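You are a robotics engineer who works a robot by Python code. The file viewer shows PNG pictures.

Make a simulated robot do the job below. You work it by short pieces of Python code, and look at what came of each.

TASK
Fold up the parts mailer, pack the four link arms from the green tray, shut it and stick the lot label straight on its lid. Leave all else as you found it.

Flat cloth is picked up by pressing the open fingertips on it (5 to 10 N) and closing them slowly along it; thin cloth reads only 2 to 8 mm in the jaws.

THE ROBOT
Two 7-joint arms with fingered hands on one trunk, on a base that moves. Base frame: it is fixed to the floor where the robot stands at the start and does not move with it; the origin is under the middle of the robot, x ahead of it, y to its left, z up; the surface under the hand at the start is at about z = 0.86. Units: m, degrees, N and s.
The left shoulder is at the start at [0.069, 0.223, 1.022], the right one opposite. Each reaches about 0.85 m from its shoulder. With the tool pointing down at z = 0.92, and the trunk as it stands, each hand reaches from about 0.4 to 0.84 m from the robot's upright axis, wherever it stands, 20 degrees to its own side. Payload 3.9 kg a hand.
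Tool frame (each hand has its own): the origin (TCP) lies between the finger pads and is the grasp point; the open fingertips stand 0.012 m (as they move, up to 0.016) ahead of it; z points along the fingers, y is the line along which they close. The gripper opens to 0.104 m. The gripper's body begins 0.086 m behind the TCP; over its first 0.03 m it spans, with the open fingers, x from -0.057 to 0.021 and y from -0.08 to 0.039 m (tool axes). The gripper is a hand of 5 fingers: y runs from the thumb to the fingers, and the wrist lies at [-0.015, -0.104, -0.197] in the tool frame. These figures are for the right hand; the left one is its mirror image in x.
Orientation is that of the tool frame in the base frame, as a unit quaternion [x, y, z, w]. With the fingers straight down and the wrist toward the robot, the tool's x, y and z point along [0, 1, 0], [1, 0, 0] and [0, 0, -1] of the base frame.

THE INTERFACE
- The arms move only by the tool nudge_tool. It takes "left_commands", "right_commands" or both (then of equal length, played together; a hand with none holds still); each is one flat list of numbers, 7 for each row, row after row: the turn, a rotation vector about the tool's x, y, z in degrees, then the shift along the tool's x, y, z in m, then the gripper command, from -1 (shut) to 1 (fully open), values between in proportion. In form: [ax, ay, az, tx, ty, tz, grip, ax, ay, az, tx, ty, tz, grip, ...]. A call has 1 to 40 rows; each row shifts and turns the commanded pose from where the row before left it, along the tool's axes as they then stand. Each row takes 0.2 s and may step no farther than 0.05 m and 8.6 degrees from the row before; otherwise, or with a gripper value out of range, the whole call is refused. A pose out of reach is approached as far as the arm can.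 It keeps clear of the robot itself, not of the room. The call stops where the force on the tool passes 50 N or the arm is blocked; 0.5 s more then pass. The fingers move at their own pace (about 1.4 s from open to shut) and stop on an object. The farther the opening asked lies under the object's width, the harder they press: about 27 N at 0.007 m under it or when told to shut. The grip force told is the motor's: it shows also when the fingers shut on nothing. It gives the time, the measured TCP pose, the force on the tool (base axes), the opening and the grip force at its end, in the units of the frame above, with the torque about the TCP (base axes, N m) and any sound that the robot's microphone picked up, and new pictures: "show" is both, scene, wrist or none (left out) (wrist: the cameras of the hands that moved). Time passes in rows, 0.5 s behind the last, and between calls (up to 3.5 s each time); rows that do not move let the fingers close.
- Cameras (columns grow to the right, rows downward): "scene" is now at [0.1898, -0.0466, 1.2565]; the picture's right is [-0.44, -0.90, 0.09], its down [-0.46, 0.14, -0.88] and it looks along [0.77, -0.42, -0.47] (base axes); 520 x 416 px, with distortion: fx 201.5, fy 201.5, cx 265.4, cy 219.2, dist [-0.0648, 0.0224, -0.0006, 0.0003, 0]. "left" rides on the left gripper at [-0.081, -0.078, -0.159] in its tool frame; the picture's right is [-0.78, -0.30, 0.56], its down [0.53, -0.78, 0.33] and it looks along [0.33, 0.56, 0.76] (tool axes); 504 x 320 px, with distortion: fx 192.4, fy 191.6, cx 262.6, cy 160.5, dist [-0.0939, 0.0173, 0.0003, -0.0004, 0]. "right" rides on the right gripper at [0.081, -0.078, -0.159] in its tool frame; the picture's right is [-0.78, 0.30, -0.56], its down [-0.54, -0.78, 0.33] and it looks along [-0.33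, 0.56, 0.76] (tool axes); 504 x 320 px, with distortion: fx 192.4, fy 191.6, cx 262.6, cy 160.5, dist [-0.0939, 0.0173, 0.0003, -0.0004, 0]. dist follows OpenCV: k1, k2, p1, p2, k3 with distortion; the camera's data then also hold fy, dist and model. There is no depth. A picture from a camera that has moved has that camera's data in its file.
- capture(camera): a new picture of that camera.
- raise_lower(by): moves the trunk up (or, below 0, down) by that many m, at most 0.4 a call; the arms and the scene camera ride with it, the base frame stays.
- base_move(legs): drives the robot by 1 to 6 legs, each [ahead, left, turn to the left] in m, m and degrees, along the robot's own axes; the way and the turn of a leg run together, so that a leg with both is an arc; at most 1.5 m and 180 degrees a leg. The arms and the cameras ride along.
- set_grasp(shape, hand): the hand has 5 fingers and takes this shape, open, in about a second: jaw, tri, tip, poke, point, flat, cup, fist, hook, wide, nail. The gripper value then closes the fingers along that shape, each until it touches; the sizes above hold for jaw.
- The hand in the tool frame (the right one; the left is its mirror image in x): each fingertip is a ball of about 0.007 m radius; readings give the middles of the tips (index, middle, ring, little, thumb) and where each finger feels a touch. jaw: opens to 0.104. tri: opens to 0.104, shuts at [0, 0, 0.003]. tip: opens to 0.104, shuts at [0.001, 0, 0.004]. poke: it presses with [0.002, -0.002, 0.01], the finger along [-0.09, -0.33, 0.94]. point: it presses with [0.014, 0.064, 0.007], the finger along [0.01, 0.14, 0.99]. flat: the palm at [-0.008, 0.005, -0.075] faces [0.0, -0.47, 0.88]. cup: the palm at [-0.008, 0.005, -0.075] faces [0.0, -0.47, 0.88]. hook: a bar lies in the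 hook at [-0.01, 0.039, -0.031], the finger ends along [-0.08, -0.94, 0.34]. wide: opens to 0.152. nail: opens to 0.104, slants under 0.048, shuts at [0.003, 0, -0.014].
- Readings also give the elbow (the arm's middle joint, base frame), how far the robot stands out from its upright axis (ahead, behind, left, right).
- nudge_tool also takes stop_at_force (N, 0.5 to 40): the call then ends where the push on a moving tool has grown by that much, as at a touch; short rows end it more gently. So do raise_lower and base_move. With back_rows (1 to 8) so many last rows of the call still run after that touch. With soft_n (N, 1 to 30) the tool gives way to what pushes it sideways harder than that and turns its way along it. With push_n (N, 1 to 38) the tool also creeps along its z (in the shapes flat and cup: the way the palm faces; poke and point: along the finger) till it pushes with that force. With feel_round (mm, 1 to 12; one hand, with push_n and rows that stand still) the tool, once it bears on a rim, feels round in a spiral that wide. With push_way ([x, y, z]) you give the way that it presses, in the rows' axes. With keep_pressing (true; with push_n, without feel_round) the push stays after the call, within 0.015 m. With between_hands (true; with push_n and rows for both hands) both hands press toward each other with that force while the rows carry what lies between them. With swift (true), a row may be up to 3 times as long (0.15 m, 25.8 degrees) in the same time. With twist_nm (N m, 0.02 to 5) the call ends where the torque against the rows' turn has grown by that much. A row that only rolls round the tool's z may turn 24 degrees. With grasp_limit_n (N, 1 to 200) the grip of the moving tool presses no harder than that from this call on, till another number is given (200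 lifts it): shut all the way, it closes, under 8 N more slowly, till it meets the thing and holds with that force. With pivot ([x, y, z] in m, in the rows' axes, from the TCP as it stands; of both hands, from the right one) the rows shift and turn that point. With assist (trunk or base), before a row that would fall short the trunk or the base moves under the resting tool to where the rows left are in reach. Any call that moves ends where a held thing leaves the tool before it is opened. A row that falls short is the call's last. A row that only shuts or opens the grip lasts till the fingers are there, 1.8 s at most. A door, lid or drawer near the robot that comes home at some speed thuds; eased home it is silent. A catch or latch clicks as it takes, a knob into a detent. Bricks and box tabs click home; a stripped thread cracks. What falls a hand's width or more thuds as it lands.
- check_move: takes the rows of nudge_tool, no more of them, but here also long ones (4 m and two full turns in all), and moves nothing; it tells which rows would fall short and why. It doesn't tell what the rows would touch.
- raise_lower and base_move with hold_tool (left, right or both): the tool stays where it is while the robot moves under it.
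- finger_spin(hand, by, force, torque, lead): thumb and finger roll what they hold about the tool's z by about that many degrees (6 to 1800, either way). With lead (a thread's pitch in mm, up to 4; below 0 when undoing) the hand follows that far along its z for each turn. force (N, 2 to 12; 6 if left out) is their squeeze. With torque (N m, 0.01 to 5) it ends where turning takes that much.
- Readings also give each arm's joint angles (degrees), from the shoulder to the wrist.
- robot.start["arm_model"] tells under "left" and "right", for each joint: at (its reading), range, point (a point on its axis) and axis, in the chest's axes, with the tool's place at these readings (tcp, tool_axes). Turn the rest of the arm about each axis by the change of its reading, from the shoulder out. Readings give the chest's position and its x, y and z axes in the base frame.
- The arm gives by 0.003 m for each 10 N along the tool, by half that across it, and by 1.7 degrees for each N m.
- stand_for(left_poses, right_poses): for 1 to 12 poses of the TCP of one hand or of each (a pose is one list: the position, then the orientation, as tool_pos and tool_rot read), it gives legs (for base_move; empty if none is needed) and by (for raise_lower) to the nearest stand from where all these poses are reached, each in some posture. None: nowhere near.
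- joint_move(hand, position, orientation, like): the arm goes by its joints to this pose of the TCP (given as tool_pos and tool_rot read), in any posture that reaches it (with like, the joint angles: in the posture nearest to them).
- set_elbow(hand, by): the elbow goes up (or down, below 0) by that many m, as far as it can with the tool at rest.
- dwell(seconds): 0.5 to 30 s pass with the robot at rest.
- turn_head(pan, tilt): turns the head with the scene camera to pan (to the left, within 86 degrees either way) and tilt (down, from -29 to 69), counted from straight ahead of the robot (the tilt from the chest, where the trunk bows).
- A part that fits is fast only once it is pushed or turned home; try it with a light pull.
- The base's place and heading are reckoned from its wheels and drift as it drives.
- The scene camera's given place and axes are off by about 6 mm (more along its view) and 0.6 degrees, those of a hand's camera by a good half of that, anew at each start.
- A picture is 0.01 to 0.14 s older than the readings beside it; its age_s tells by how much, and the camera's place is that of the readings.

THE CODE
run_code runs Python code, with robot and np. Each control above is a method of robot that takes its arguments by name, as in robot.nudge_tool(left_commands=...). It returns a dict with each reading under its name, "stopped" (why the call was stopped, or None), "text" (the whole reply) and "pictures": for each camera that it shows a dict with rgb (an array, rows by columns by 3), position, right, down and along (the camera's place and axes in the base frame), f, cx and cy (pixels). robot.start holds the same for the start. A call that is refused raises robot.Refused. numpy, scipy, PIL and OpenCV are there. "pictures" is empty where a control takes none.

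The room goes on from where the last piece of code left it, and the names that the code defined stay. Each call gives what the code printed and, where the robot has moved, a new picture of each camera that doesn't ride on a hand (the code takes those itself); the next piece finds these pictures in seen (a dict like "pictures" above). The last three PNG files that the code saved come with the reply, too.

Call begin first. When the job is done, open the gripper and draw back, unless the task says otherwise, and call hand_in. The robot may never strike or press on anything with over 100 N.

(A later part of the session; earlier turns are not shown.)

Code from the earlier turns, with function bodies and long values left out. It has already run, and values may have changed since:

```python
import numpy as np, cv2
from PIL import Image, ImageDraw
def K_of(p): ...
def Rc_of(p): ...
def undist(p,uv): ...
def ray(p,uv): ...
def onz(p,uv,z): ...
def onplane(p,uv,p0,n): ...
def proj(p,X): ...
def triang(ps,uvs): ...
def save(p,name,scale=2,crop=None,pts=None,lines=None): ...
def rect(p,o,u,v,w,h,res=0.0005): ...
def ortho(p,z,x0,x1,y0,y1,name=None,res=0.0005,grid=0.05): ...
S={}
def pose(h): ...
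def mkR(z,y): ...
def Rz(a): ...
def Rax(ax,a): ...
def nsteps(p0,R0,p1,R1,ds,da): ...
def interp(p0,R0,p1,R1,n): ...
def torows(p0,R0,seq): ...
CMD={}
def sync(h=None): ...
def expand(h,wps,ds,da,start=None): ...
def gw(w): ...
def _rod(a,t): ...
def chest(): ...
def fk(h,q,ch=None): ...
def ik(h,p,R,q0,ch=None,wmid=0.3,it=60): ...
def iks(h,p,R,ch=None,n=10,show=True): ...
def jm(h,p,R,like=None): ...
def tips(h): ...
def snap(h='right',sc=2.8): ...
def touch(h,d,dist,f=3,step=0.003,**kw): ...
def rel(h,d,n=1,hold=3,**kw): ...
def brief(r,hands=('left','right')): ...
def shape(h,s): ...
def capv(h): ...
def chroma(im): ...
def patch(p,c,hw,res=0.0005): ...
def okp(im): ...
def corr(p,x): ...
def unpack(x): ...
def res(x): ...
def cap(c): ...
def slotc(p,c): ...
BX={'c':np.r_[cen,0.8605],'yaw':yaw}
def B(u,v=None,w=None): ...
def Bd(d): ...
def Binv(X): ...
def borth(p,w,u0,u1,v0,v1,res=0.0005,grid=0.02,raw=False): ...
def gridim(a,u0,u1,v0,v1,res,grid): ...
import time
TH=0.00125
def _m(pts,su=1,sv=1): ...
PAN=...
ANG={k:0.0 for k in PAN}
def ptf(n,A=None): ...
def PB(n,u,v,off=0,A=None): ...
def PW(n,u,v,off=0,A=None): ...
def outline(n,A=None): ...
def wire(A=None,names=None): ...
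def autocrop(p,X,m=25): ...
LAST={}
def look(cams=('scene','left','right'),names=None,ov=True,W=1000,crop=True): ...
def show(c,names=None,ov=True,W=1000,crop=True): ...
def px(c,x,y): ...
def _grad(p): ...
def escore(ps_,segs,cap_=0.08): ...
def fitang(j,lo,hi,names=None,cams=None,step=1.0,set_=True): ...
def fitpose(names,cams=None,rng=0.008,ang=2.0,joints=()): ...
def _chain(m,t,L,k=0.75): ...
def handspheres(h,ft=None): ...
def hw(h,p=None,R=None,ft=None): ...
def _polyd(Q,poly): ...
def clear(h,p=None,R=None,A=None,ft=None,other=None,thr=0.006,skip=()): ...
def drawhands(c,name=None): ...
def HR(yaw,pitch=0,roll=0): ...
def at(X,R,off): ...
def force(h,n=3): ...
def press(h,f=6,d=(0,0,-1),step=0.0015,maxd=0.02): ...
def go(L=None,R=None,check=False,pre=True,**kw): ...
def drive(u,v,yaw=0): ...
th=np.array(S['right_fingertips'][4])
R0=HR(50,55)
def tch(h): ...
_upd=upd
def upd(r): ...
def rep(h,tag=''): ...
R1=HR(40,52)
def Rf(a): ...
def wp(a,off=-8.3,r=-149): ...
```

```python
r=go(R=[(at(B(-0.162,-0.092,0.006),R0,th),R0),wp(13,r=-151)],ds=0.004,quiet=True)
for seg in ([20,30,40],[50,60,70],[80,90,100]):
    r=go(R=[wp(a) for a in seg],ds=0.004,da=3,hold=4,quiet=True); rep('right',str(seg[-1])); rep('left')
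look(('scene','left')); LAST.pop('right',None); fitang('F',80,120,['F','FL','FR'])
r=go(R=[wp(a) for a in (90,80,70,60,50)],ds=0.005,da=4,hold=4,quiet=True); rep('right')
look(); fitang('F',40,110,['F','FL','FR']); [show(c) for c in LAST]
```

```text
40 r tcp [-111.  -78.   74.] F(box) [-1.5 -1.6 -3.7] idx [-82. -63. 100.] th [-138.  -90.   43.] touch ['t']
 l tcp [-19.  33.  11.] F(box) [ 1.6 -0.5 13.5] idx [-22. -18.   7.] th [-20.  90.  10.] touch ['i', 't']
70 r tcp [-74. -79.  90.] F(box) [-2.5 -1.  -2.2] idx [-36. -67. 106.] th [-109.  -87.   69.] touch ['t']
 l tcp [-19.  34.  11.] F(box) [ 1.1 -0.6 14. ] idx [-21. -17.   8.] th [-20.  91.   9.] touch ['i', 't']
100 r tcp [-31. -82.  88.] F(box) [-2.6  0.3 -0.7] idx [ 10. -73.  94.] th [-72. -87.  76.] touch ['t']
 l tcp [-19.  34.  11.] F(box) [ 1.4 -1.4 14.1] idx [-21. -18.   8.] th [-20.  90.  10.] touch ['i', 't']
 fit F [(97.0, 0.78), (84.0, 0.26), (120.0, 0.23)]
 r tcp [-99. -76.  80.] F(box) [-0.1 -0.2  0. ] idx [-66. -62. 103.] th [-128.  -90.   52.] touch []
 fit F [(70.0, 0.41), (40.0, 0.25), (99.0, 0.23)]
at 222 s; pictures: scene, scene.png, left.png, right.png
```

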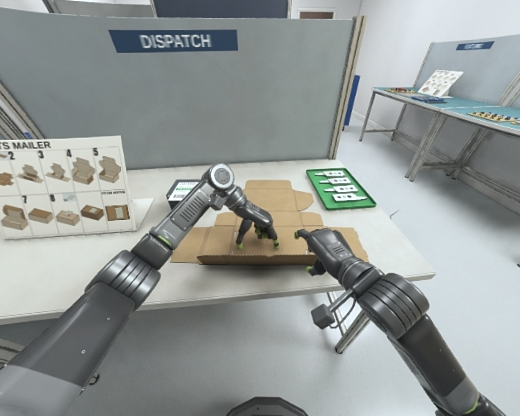

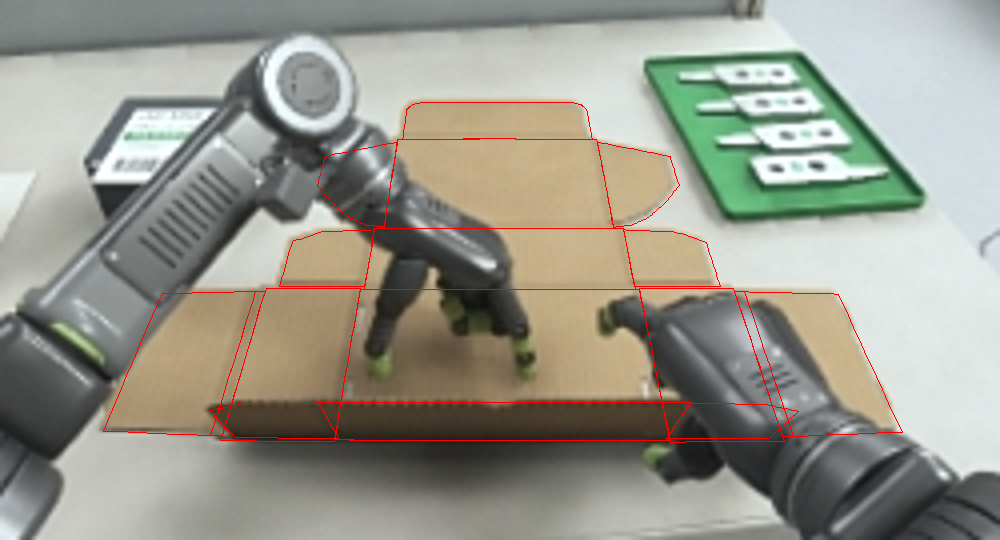

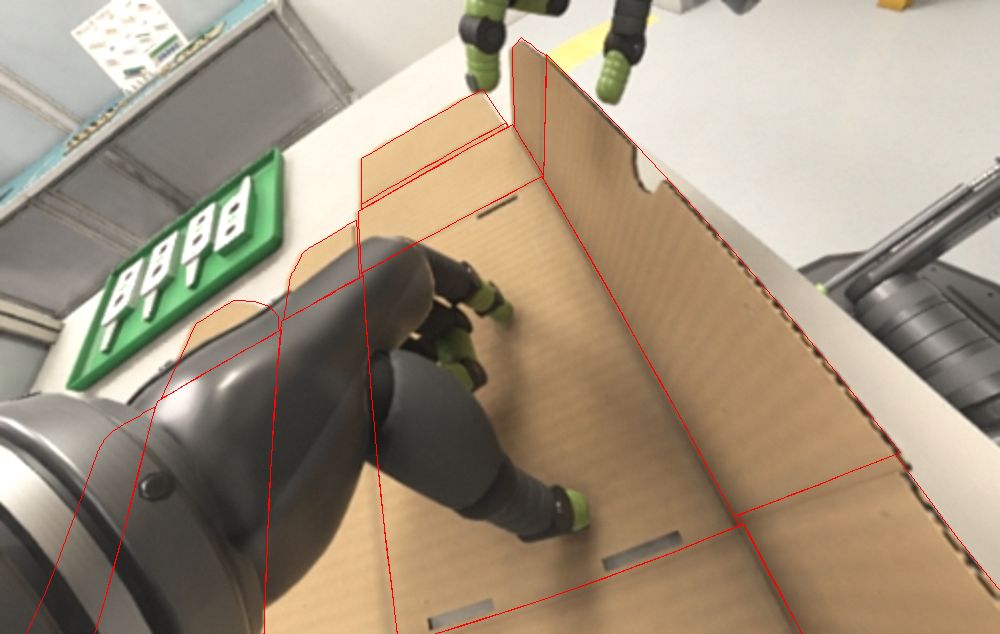

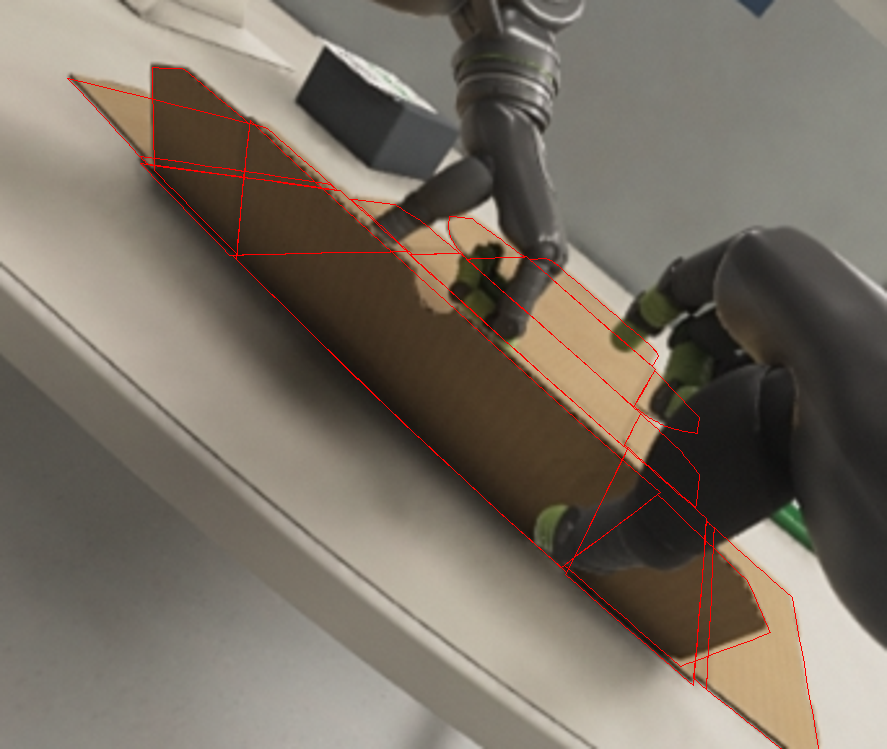

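```python
r=go(R=[wp(a) for a in (60,70,80,90,100,110,116,122)],ds=0.005,da=4,hold=4,quiet=True); rep('right'); rep('left')
look(('scene','left')); LAST.pop('right',None); fitang('F',100,135,['F','FL','FR'])
r=go(R=[wp(a) for a in (110,100,90,80,70)],ds=0.005,da=4,hold=4,quiet=True); rep('right')
look(); fitang('F',70,110,['F','FL','FR'],step=0.5); [show(c) for c in LAST]
```

```text
r tcp [ -2. -82.  76.] F(box) [-3.2 -0.8  0.6] idx [ 40. -74.  78.] th [-44. -89.  68.] touch ['t']
 l tcp [-18.  35.  11.] F(box) [-1.4  0.6 14.6] idx [-19. -15.   7.] th [-19.  92.  11.] touch ['i', 't']
 fit F [(124.0, 0.77), (100.0, 0.61)]
 r tcp [-71. -78.  89.] F(box) [0.1 0.1 0.2] idx [-34. -66. 104.] th [-107.  -90.   68.] touch []
 fit F [(95.5, 0.39), (91.5, 0.36), (77.0, 0.13)]
at 239 s; pictures: scene, scene.png, left.png, right.png
```

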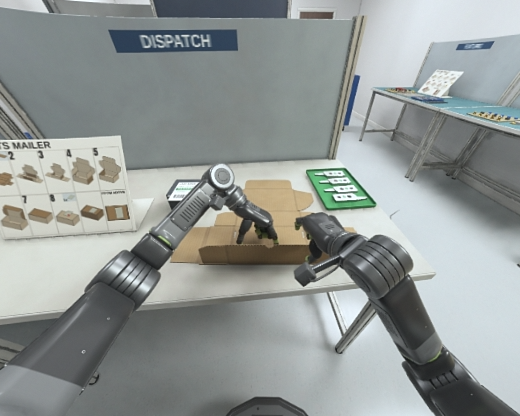

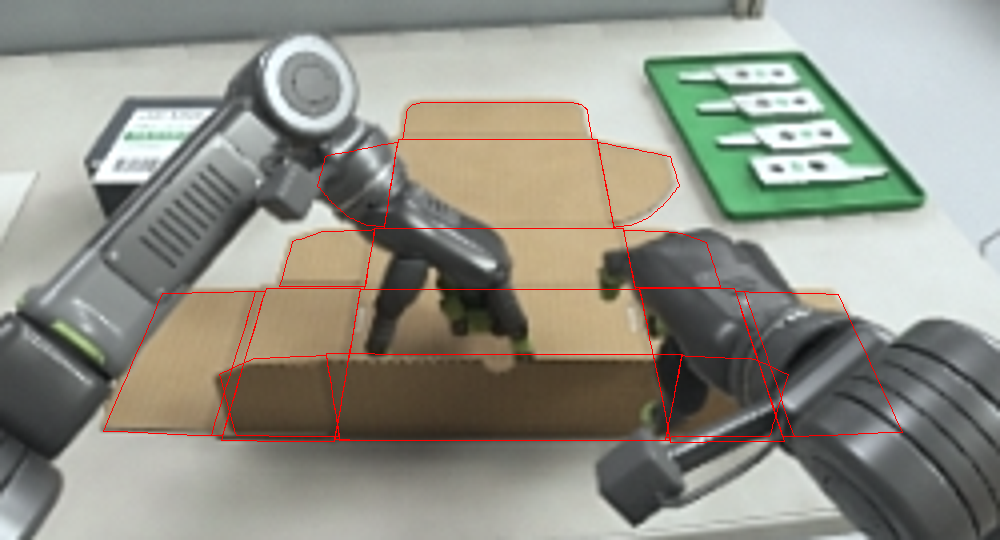

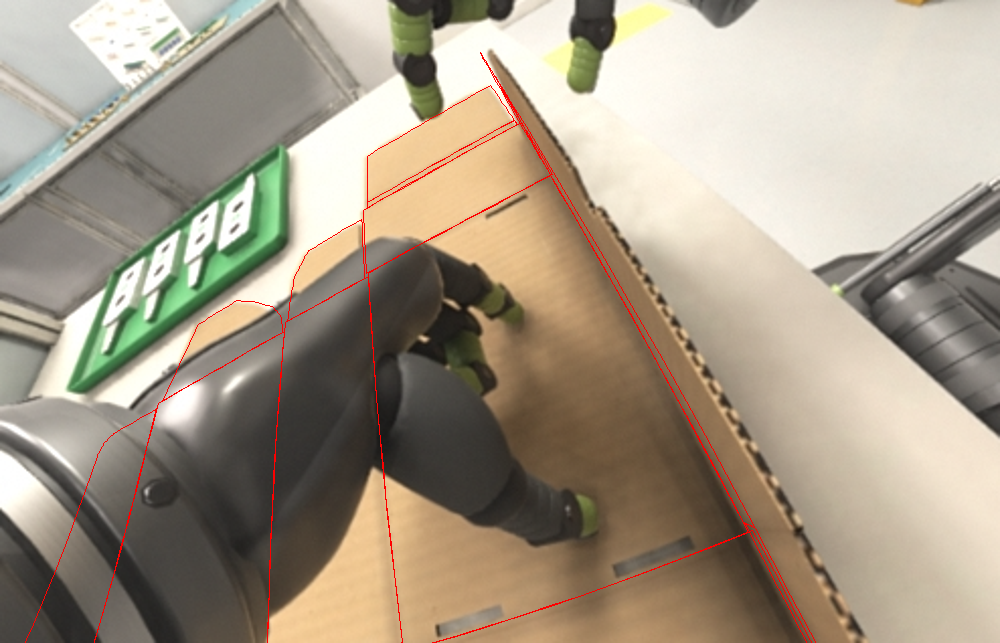

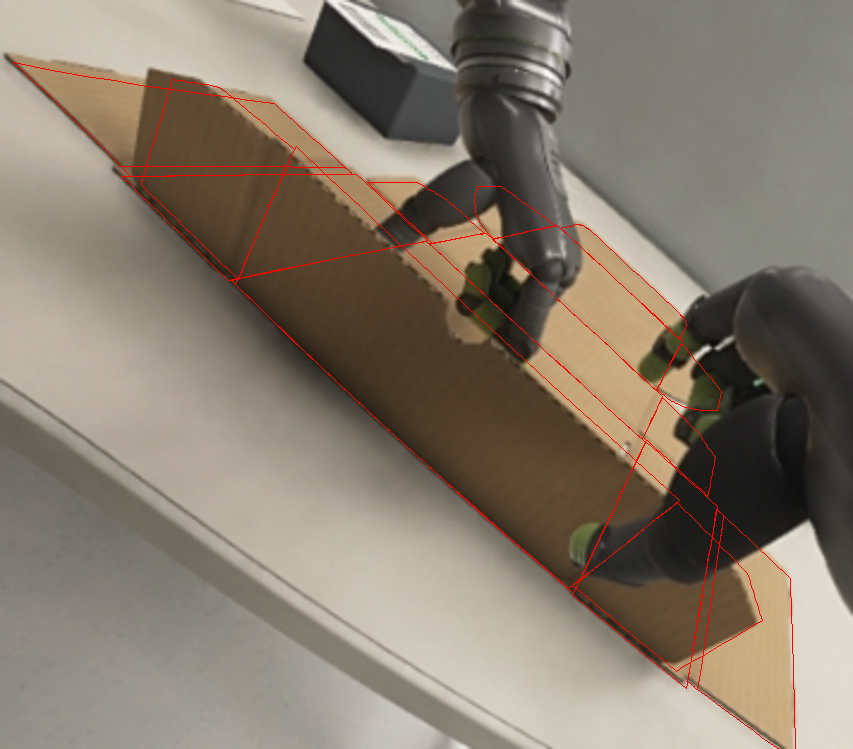

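```python
ANG['F']=89.5
r=go(R=(CMD['right'][0]+Bd([-0.01,0,0.06]),None),ds=0.01,quiet=True)
Rsc=HR(80,48)
w=[(B(-0.08,-0.22,0.15),HR(50,25)),(at(B(0.0,-0.305,0.05),Rsc,th),Rsc),(at(B(0.0,-0.302,0.016),Rsc,th),Rsc)]
for p_,R_ in w: print(clear('right',p_,R_,thr=0.015))
r=go(R=w,free=True,ds=0.02)
press('right',2,step=0.001); rep('right')
look(('scene','right'),names=['SR','BR','IR'])
```

```text
{}
{}
{'table': '10 thumb3'}
 r err [ 0.0004 -0.0004  0.0004] 0.3deg
t=248.6 stopped=None
 r p=[ 0.4894 -0.6945  0.9111] F=[ 0.3 -0.2 -0.3] w=0.0697 gf=0.0 q=[  52.   28.    6.   51.  102. -103.  -80.]
  | left_touch: [[0.0044, 0.0551, 0.0088], -, -, -, [0.0055, -0.0626, 0.0078]]
 press right went 0.0110 F [ 0.99 -0.01  2.99] p(box) [ 0.0056 -0.2775  0.042 ] [None, None, None, None, [0.0054, -0.0474, 0.0107]]
 r tcp [   6. -277.   42.] F(box) [1.  0.1 3. ] idx [  11. -247.   71.] th [   0. -303.    9.] touch ['t']
at 264 s; pictures: scene, scene.png, right.png
```

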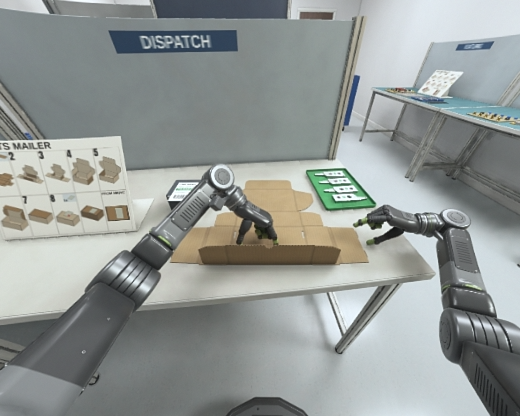

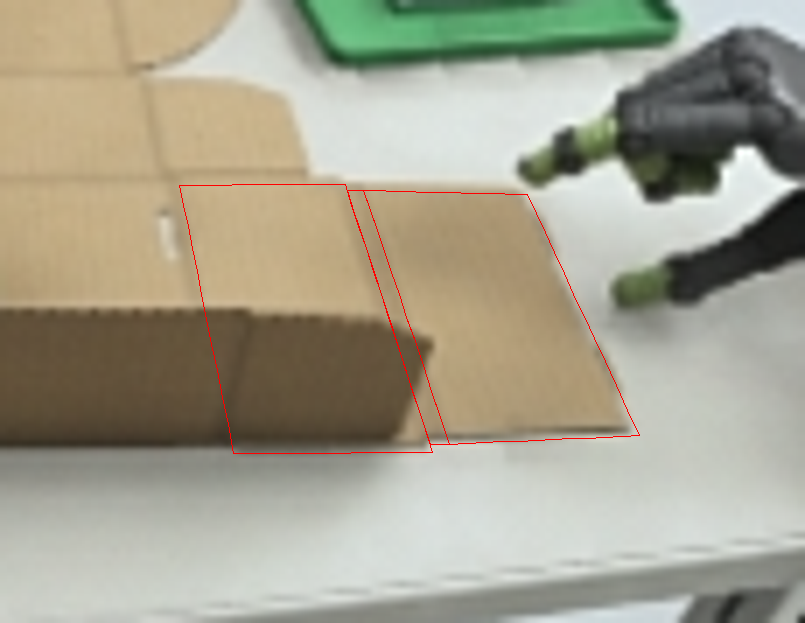

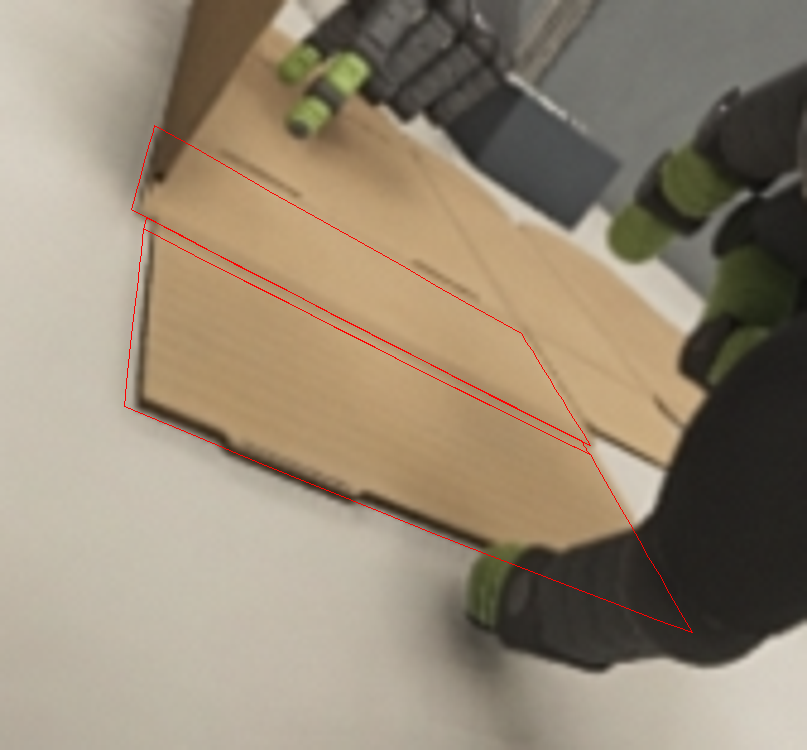

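```python
look(); fitpose(['base','SL','SR','IL','IR','K','lid','F','FL','FR'],joints=('F',))
r=go(R=(CMD['right'][0]+[0,0,0.0007],None),quiet=True)
r=go(R=(CMD['right'][0]+Bd([0.002,0.008,0]),None),ds=0.002,hold=3,quiet=True); rep('right')
for i in range(6):
    r=go(R=(CMD['right'][0]+Bd([0.0003,0.002,0]),None),hold=3,quiet=True); rep('right'); print(S.get('right_touch'))
    if Rz(-BX['yaw']).apply(S['right_mean force'])[1]<-4: break
look(('right',),names=['IR'])
Image.open('right.png').save('a.png')
r=go(R=(CMD['right'][0]+Bd([0,0.001,0.012]),None),ds=0.002,hold=3,quiet=True); rep('right')
look(('scene','right'),names=['SR','BR','IR'])
```

```text
pose [ 0.5233 -0.421   0.8605] -7.94 moved [-0.5 -0.9] 0.34 score 0.76 {'F': np.float64(91.1)}
 r tcp [   7. -269.   42.] F(box) [-0.4  0.3  1.4] idx [  12. -239.   71.] th [  -1. -294.    9.] touch ['t']
 r tcp [   8. -266.   41.] F(box) [-0.6 -0.8  3.2] idx [  14. -236.   70.] th [  -0. -293.    8.] touch ['t']
[None, None, None, None, [0.0068, -0.0464, 0.0114]]
 r tcp [   7. -265.   41.] F(box) [-0.2 -0.7  2.8] idx [  13. -234.   70.] th [  -1. -291.    7.] touch ['t']
[None, None, None, None, [0.0065, -0.0465, 0.0118]]
 r tcp [   7. -261.   42.] F(box) [-0.2 -0.3  2. ] idx [  13. -231.   71.] th [   1. -287.    8.] touch ['t']
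[None, None, None, None, [0.0074, -0.047, 0.0111]]
 r tcp [   8. -262.   42.] F(box) [-0.1 -1.   2.7] idx [  14. -231.   71.] th [   1. -286.    9.] touch ['t']
[None, None, None, None, [0.0067, -0.0472, 0.0101]]
 r tcp [   8. -259.   42.] F(box) [-0.1 -1.1  3.4] idx [  14. -229.   71.] th [   0. -285.    8.] touch ['t']
[None, None, None, None, [0.0072, -0.0476, 0.0103]]
 r tcp [   9. -257.   42.] F(box) [-0.4 -1.3  3.7] idx [  15. -226.   71.] th [   1. -283.    7.] touch ['t']
[None, None, None, None, [0.0076, -0.0472, 0.0111]]
 r tcp [   9. -254.   54.] F(box) [-0.1 -0.3  0.2] idx [  14. -224.   83.] th [   4. -280.   21.] touch []
at 285 s; pictures: scene, a.png, scene.png, right.png
```

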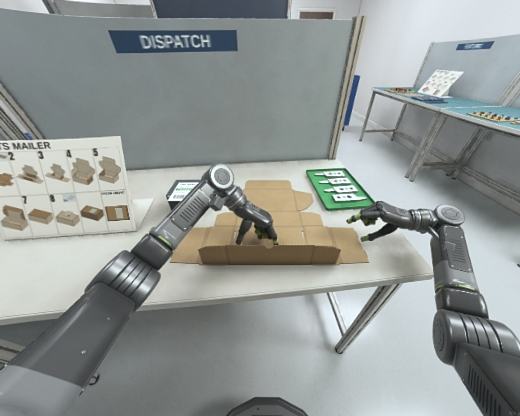

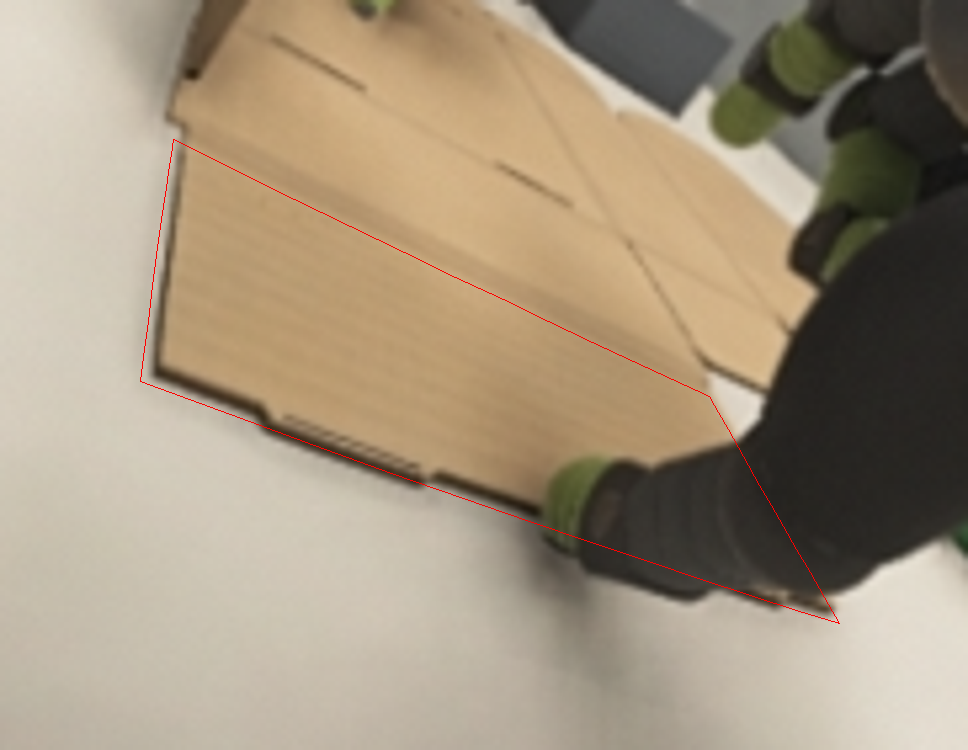

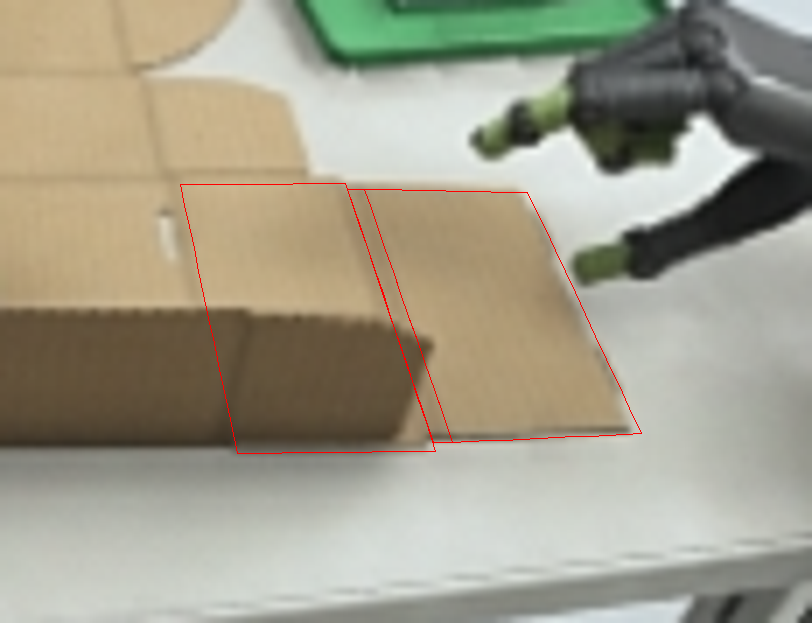

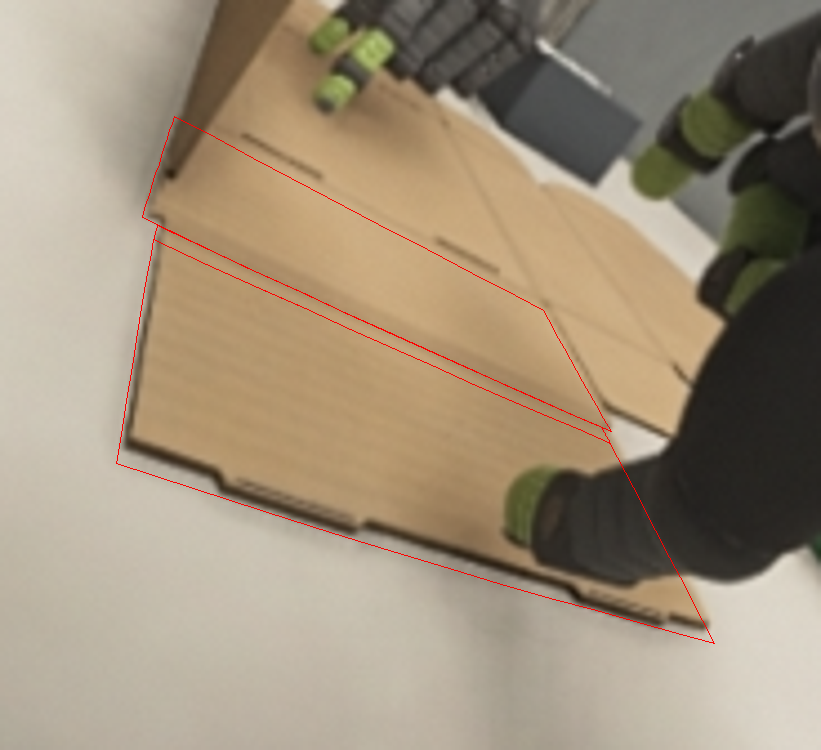

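```python
look()
nm=['base','SL','SR','IL','IR','K','lid','KL','KR','DL','DR','T']
c0=dict(BX); 
for c in LAST:
    BX.update(c0); print(c); fitpose(nm,cams=[c])
BX.update(c0)
for c in LAST: borth(LAST[c],0.0025,-0.10,0.20,-0.31,0.31,res=0.0006).save(c+'.png')
```

```text
scene
 pose [ 0.5236 -0.415   0.8605] -8.13 moved [0.3 5.9] -0.19 score 0.26 {}
left
 pose [ 0.531  -0.4232  0.8605] -8.83 moved [ 7.7 -2.2] -0.89 score 0.15 {}
right
 pose [ 0.5253 -0.4138  0.8605] -8.22 moved [1.9 7.1] -0.28 score 0.24 {}
at 288 s; pictures: scene.png, left.png, right.png
```

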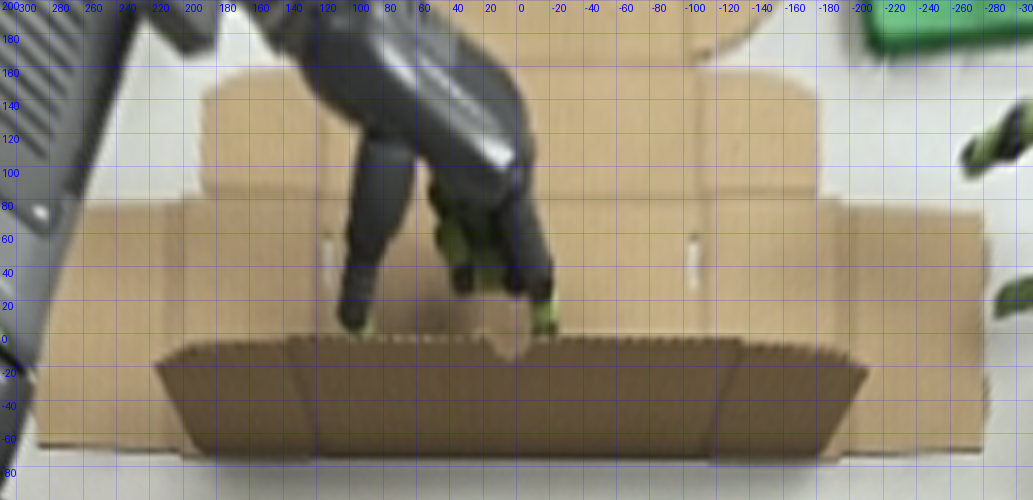

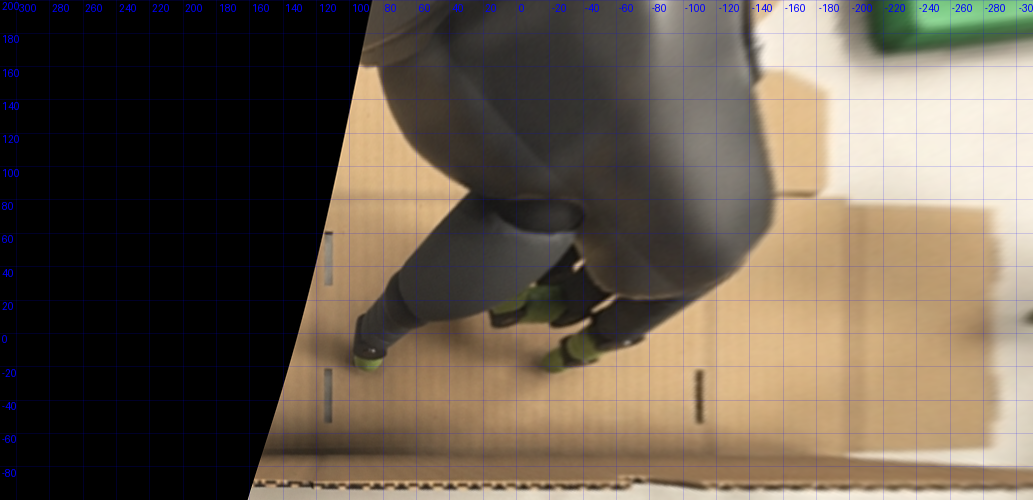

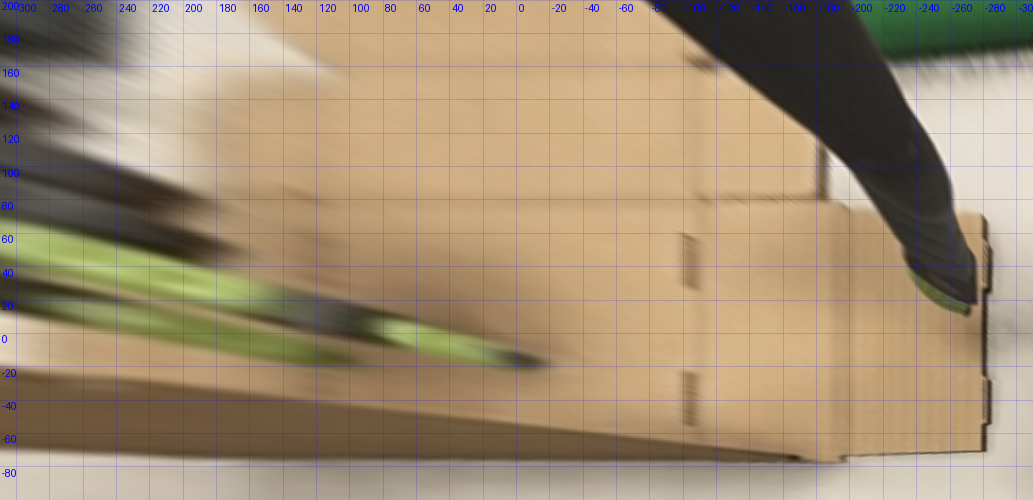

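```python
h7 = r'''
from scipy.optimize import minimize
SS=2
def _sil(p):
    if 'sil' not in p:
        H,W=p['rgb'].shape[:2]; K=K_of(p); K2=K.copy(); K2[:2]*=SS*0.9; K2[0,2]=(K[0,2]+.5)*SS-.5; K2[1,2]=(K[1,2]+.5)*SS-.5
        m1,m2=cv2.initUndistortRectifyMap(K,np.asarray(p['dist'],float),None,K2,(W*SS,H*SS),cv2.CV_32FC1)
        a=cv2.remap(np.asarray(p['rgb']).astype(np.float32),m1,m2,cv2.INTER_LINEAR); a=cv2.GaussianBlur(a,(0,0),1)
        v=a.mean(2); ch=(a[...,0]-a[...,2])/(3*v+1); g=(a[...,1]-a[...,0])/(3*v+1)
        br=v>np.percentile(v,60); lo=np.percentile(ch[br],5); bg=np.median(ch[br&(ch<lo+0.05)]) 
        cb=np.clip((ch-bg-0.025)/0.05,0,1)*(g<-0.02)*(v>35)
        bright=np.clip((v-105)/30,0,1)*(g<0.03)
        p['sil']=((cb-(1-cb)*bright).astype(np.float32),K2)
    return p['sil']
def _clip(P,z=0.02):
    out=[]
    for i in range(len(P)):
        a,b=P[i],P[(i+1)%len(P)]
        if a[2]>=z: out.append(a)
        if (a[2]>=z)!=(b[2]>=z): out.append(a+(b-a)*(z-a[2])/(b[2]-a[2]))
    return np.array(out)
def slabs(A=None):
    A={**ANG,**(A or {})}; Rb=Rz(BX['yaw']).as_matrix(); out={}
    for n in PAN:
        R,t=ptf(n,A); q=np.array(PAN[n][3],float)/1000
        out[n]=[(np.c_[q,np.full(len(q),z)]@R.T+t)@Rb.T+BX['c'] for z in (0,2*TH)]
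    return out
def sscore(ps_,A=None):
    sl=slabs(A); tot=0
    for p in ps_:
        m,K2=_sil(p); im=np.zeros(m.shape,np.uint8)
        if 'Rc' not in p: p['Rc']=Rc_of(p)
        for n,fs in sl.items():
            c=[_clip((f-p['position'])@p['Rc']) for f in fs]; c=[x for x in c if len(x)>2]
            if not c: continue
            c=np.vstack(c); uv=(c[:,:2]/c[:,2:])*[K2[0,0],K2[1,1]]+K2[:2,2]
            cv2.fillConvexPoly(im,cv2.convexHull(np.round(np.clip(uv,-2e4,2e4)*16).astype(np.int32)),255,cv2.LINE_8,4)
        d=np.linalg.norm(BX['c']-p['position'])
        tot+=cv2.mean(m,im)[0]*cv2.countNonZero(im)*(d/0.3)
    return tot/1000
def fits(joints=(),cams=None,pose_=True,st=3):
    ps_=[LAST[c] for c in (cams or LAST)]; c0=BX['c'].copy(); y0=BX['yaw']; a0=[ANG[j] for j in joints]; k=3 if pose_ else 0
    def f(x):
        if pose_: BX['c']=c0+Rz(y0).apply(np.r_[x[:2]/1000,0]); BX['yaw']=float(y0+x[2]/3)
        for j,a,d in zip(joints,a0,x[k:]): ANG[j]=float(a+d)
        return -sscore(ps_)
    n=k+len(joints); x=np.zeros(n)
    for s in (st,1.5):
        x=minimize(f,x,method='Nelder-Mead',options=dict(initial_simplex=x+np.vstack([np.zeros(n),s*np.eye(n)]),xatol=0.15,fatol=2e-3,maxfev=70*n)).x
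    f(x); print(' sfit',BX['c'],round(BX['yaw'],2),'moved',(np.round(x[:2],1),round(x[2]/3,2)) if pose_ else '',{j:round(ANG[j],1) for j in joints})
def _grad(p):
    if 'g' not in p:
        a=np.log(np.asarray(p['rgb']).astype(np.float32)+10); a=cv2.GaussianBlur(a,(0,0),0.8)
        ch=np.dstack([a.mean(2),2*(a[...,0]-a[...,2])])
        hand=cv2.dilate(cv2.erode((((a.mean(2)<np.log(110))&(a[...,0]-a[...,2]<0.25))|(a[...,1]>a[...,0]+0.06)).astype(np.uint8),np.ones((4,4))),np.ones((9,9)))
        p['g']=[cv2.Sobel(ch,cv2.CV_32F,1,0,ksize=3)/8*(1-hand[...,None]),cv2.Sobel(ch,cv2.CV_32F,0,1,ksize=3)/8*(1-hand[...,None])]
    return p['g']
def showall(names=None,**kw):
    for c in LAST: show(c,names,**kw)
'''
open('h7.py','w').write(h7); exec(h7)
c0=dict(BX); t0=time.time()
for c in LAST:
    BX.update(c0); print(c); fits(cams=[c])
BX.update(c0); fits(('F',)); print(time.time()-t0); showall()
```

```text
scene
 sfit [ 0.5278 -0.4162  0.8605] -8.05 moved (array([3.8, 5.3]), np.float64(-0.11)) {}
left
 sfit [ 0.5185 -0.4641  0.8605] -7.46 moved (array([  1.2, -43.4]), np.float64(0.48)) {}
right
 sfit [ 0.5258 -0.4161  0.8605] -8.1 moved (array([1.8, 5.2]), np.float64(-0.15)) {}
 sfit [ 0.5261 -0.4174  0.8605] -8.14 moved (array([2.3, 3.9]), np.float64(-0.2)) {'F': 89.9}
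5.067683458328247
at 288 s; pictures: scene.png, left.png, right.png
```

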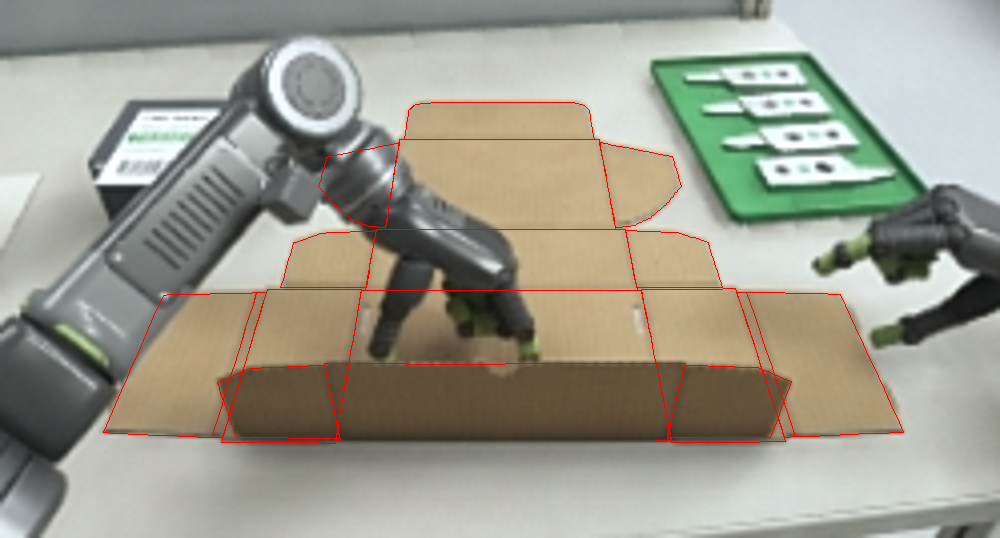

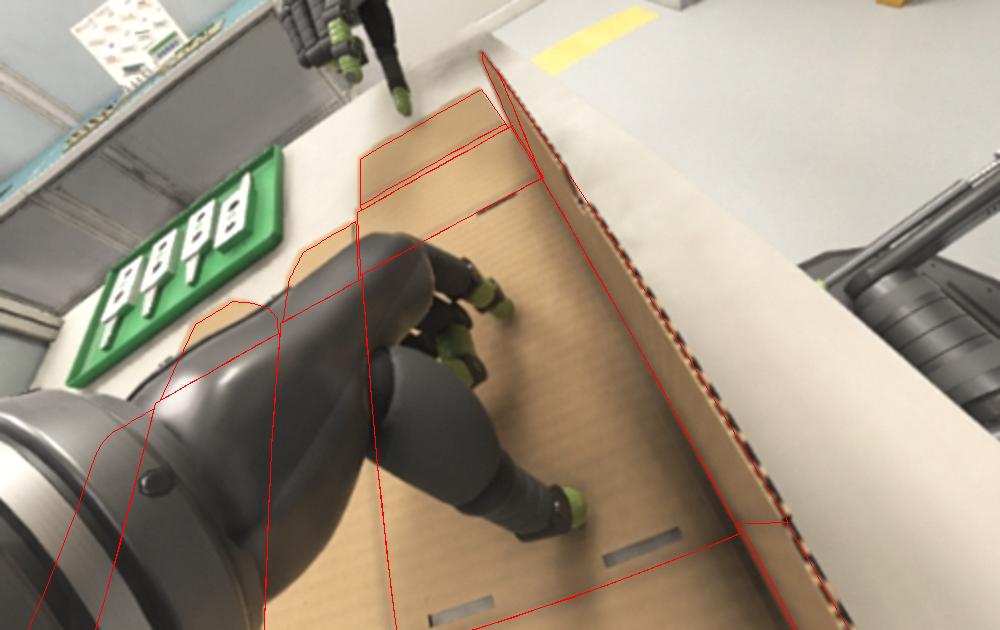

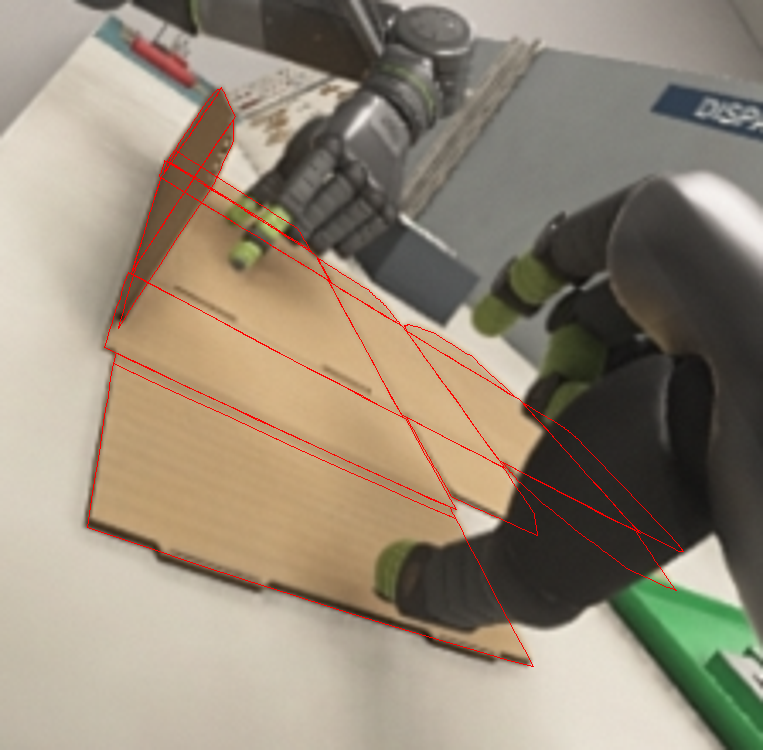

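```python
def FB(h): return Rz(-BX['yaw']).apply(S.get(h+'_mean force',S[h+'_contact_force']))
Rsc=HR(85,50)
r=go(R=[(at(B(0.0,-0.296,0.02),Rsc,th),Rsc),(at(B(0.0,-0.296,0.010),Rsc,th),Rsc)],ds=0.004,quiet=True)
press('right',1.8,step=0.001); rep('right')
r=go(R=(CMD['right'][0]+Bd([0,0.006,0]),None),ds=0.002,hold=3,quiet=True); rep('right')
for i in range(8):
    r=go(R=(CMD['right'][0]+Bd([0,0.002,0]),None),hold=3,quiet=True); rep('right'); print(S.get('right_touch'))
    if FB('right')[1]<-4: break
look(('right',),names=['IR'])
Image.open('right.png').save('a.png')
r=go(R=(CMD['right'][0]+Bd([0,0.001,0.010]),None),ds=0.002,hold=3,quiet=True); rep('right'); print(S.get('right_touch'))
look(('scene','right'),names=['SR','BR','IR'])
```

```text
press right went 0.0050 F [ 0.96 -0.58  2.81] p(box) [ 0.0046 -0.272   0.0422] [None, None, None, None, [0.0045, -0.0459, 0.0103]]
 r tcp [   5. -272.   42.] F(box) [ 1.  -0.4  2.8] idx [   7. -242.   72.] th [   1. -297.    9.] touch ['t']
 r tcp [   4. -265.   42.] F(box) [-0.1 -1.4  4.6] idx [   7. -236.   72.] th [  -2. -290.    8.] touch ['t']
 r tcp [   4. -265.   41.] F(box) [ 0.  -1.6  4.7] idx [   7. -236.   71.] th [  -2. -290.    7.] touch ['t']
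[None, None, None, None, [0.0073, -0.0466, 0.0103]]
 r tcp [   3. -262.   42.] F(box) [ 0.2 -1.   4.4] idx [   5. -233.   72.] th [  -3. -287.    8.] touch ['t']
[None, None, None, None, [0.0065, -0.0469, 0.0107]]
 r tcp [   4. -261.   43.] F(box) [-0.3 -2.8  5.5] idx [   7. -231.   73.] th [  -1. -286.    8.] touch ['t']
[None, None, None, None, [0.0061, -0.0467, 0.0107]]
 r err [-0.0014 -0.0021  0.0045] 0.6deg
 r tcp [   2. -259.   45.] F(box) [-0.2 -4.1  6.6] idx [   4. -230.   74.] th [  -3. -286.    9.] touch ['t']
[None, None, None, None, [0.0046, -0.0469, 0.0107]]
 r tcp [   3. -259.   51.] F(box) [ 0.1 -4.  -0.4] idx [   6. -230.   80.] th [  -1. -286.   15.] touch ['t']
[None, None, None, None, [0.0042, -0.0479, 0.0106]]
at 310 s; pictures: scene, a.png, scene.png, right.png
```

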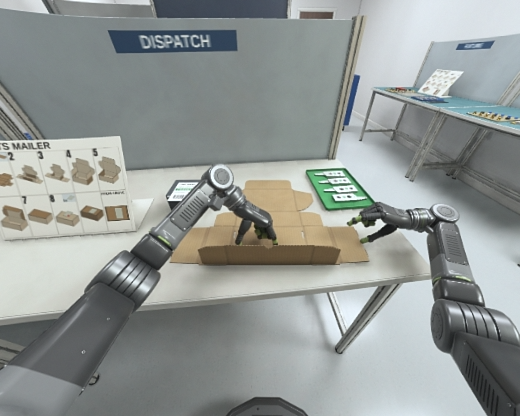

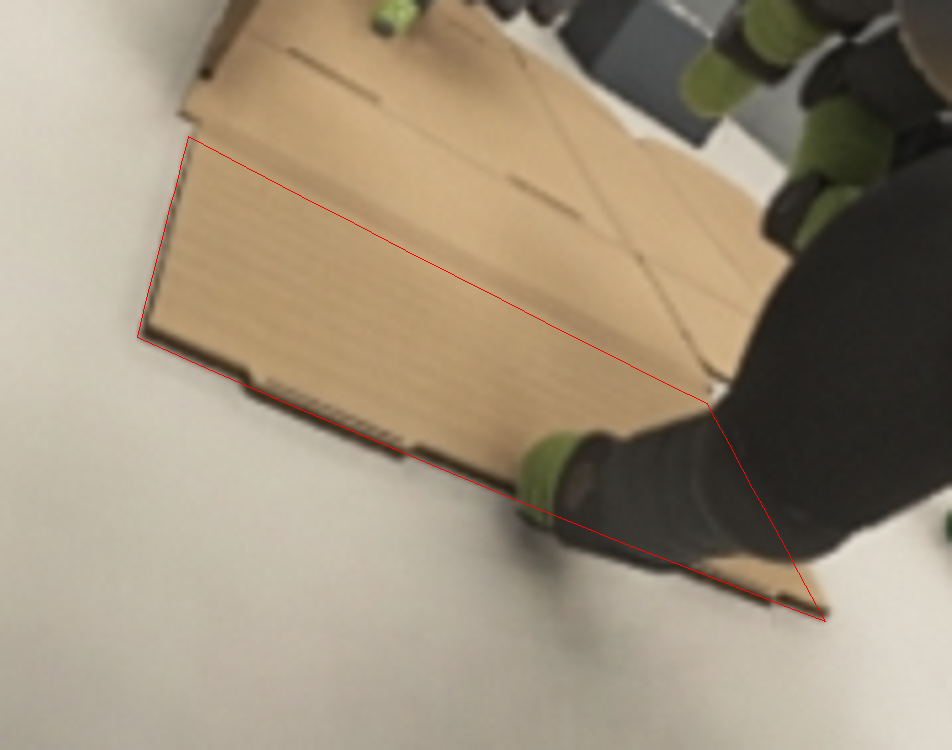

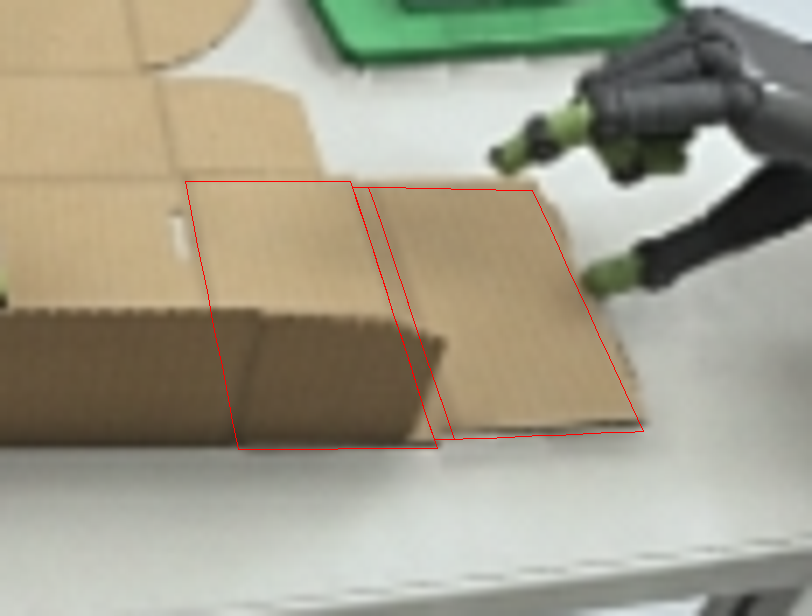

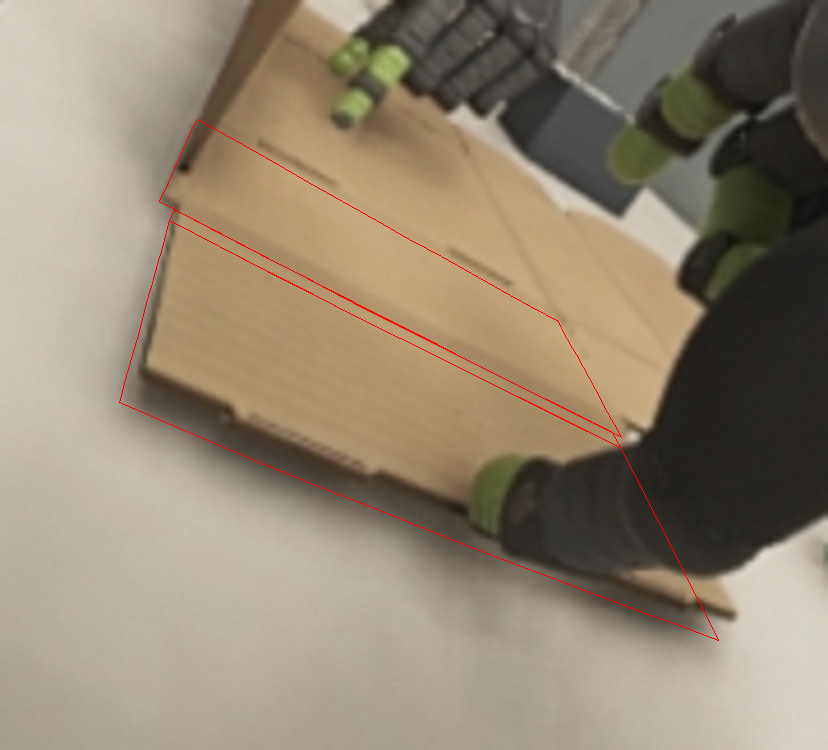

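```python
r=go(R=[(CMD['right'][0]+Bd([0,-0.002,-0.004]),None),(CMD['right'][0]+Bd([0,-0.02,-0.002]),None),(CMD['right'][0]+Bd([0,-0.03,0.05]),None)],ds=0.005,quiet=True)
r=go(R=(B(-0.03,-0.27,0.17),HR(55,10)),free=True,quiet=True)
r=go(L=(CMD['left'][0]+[0,0,0.003],None),hold=3,quiet=True); rep('left')
def dragpose(h,c1,yaw1):
    p,R=CMD[h]; D=Rz(yaw1-BX['yaw']); c1=np.r_[c1,0.8605]
    return (c1+D.apply(p-BX['c']),D*R)
tg=([0.472,-0.425],-1.3)
r=go(L=dragpose('left',*tg),ds=0.004,da=1,hold=3,quiet=True); 
BX['c']=np.r_[tg[0],0.8605]; BX['yaw']=tg[1]; rep('left')
look(); fits(('F',),st=6); showall()
```

```text
l err [ 0.0008 -0.0007  0.0062] 0.7deg
 l tcp [-21.  31.  12.] F(box) [ 0.5 -0.7  9.1] idx [-22. -19.   9.] th [-24.  88.  11.] touch ['i', 't']
 l err [ 0.0024 -0.0011  0.0068] 0.6deg
 l tcp [-19.  31.  13.] F(box) [3.2 0.5 9.8] idx [-21. -19.  11.] th [-19.  88.  11.] touch ['i', 't']
 sfit [ 0.5137 -0.4166  0.8605] -6.0 moved (array([41.5,  9.3]), np.float64(-4.7)) {'F': 98.5}
at 327 s; pictures: scene, scene.png, left.png, right.png
```

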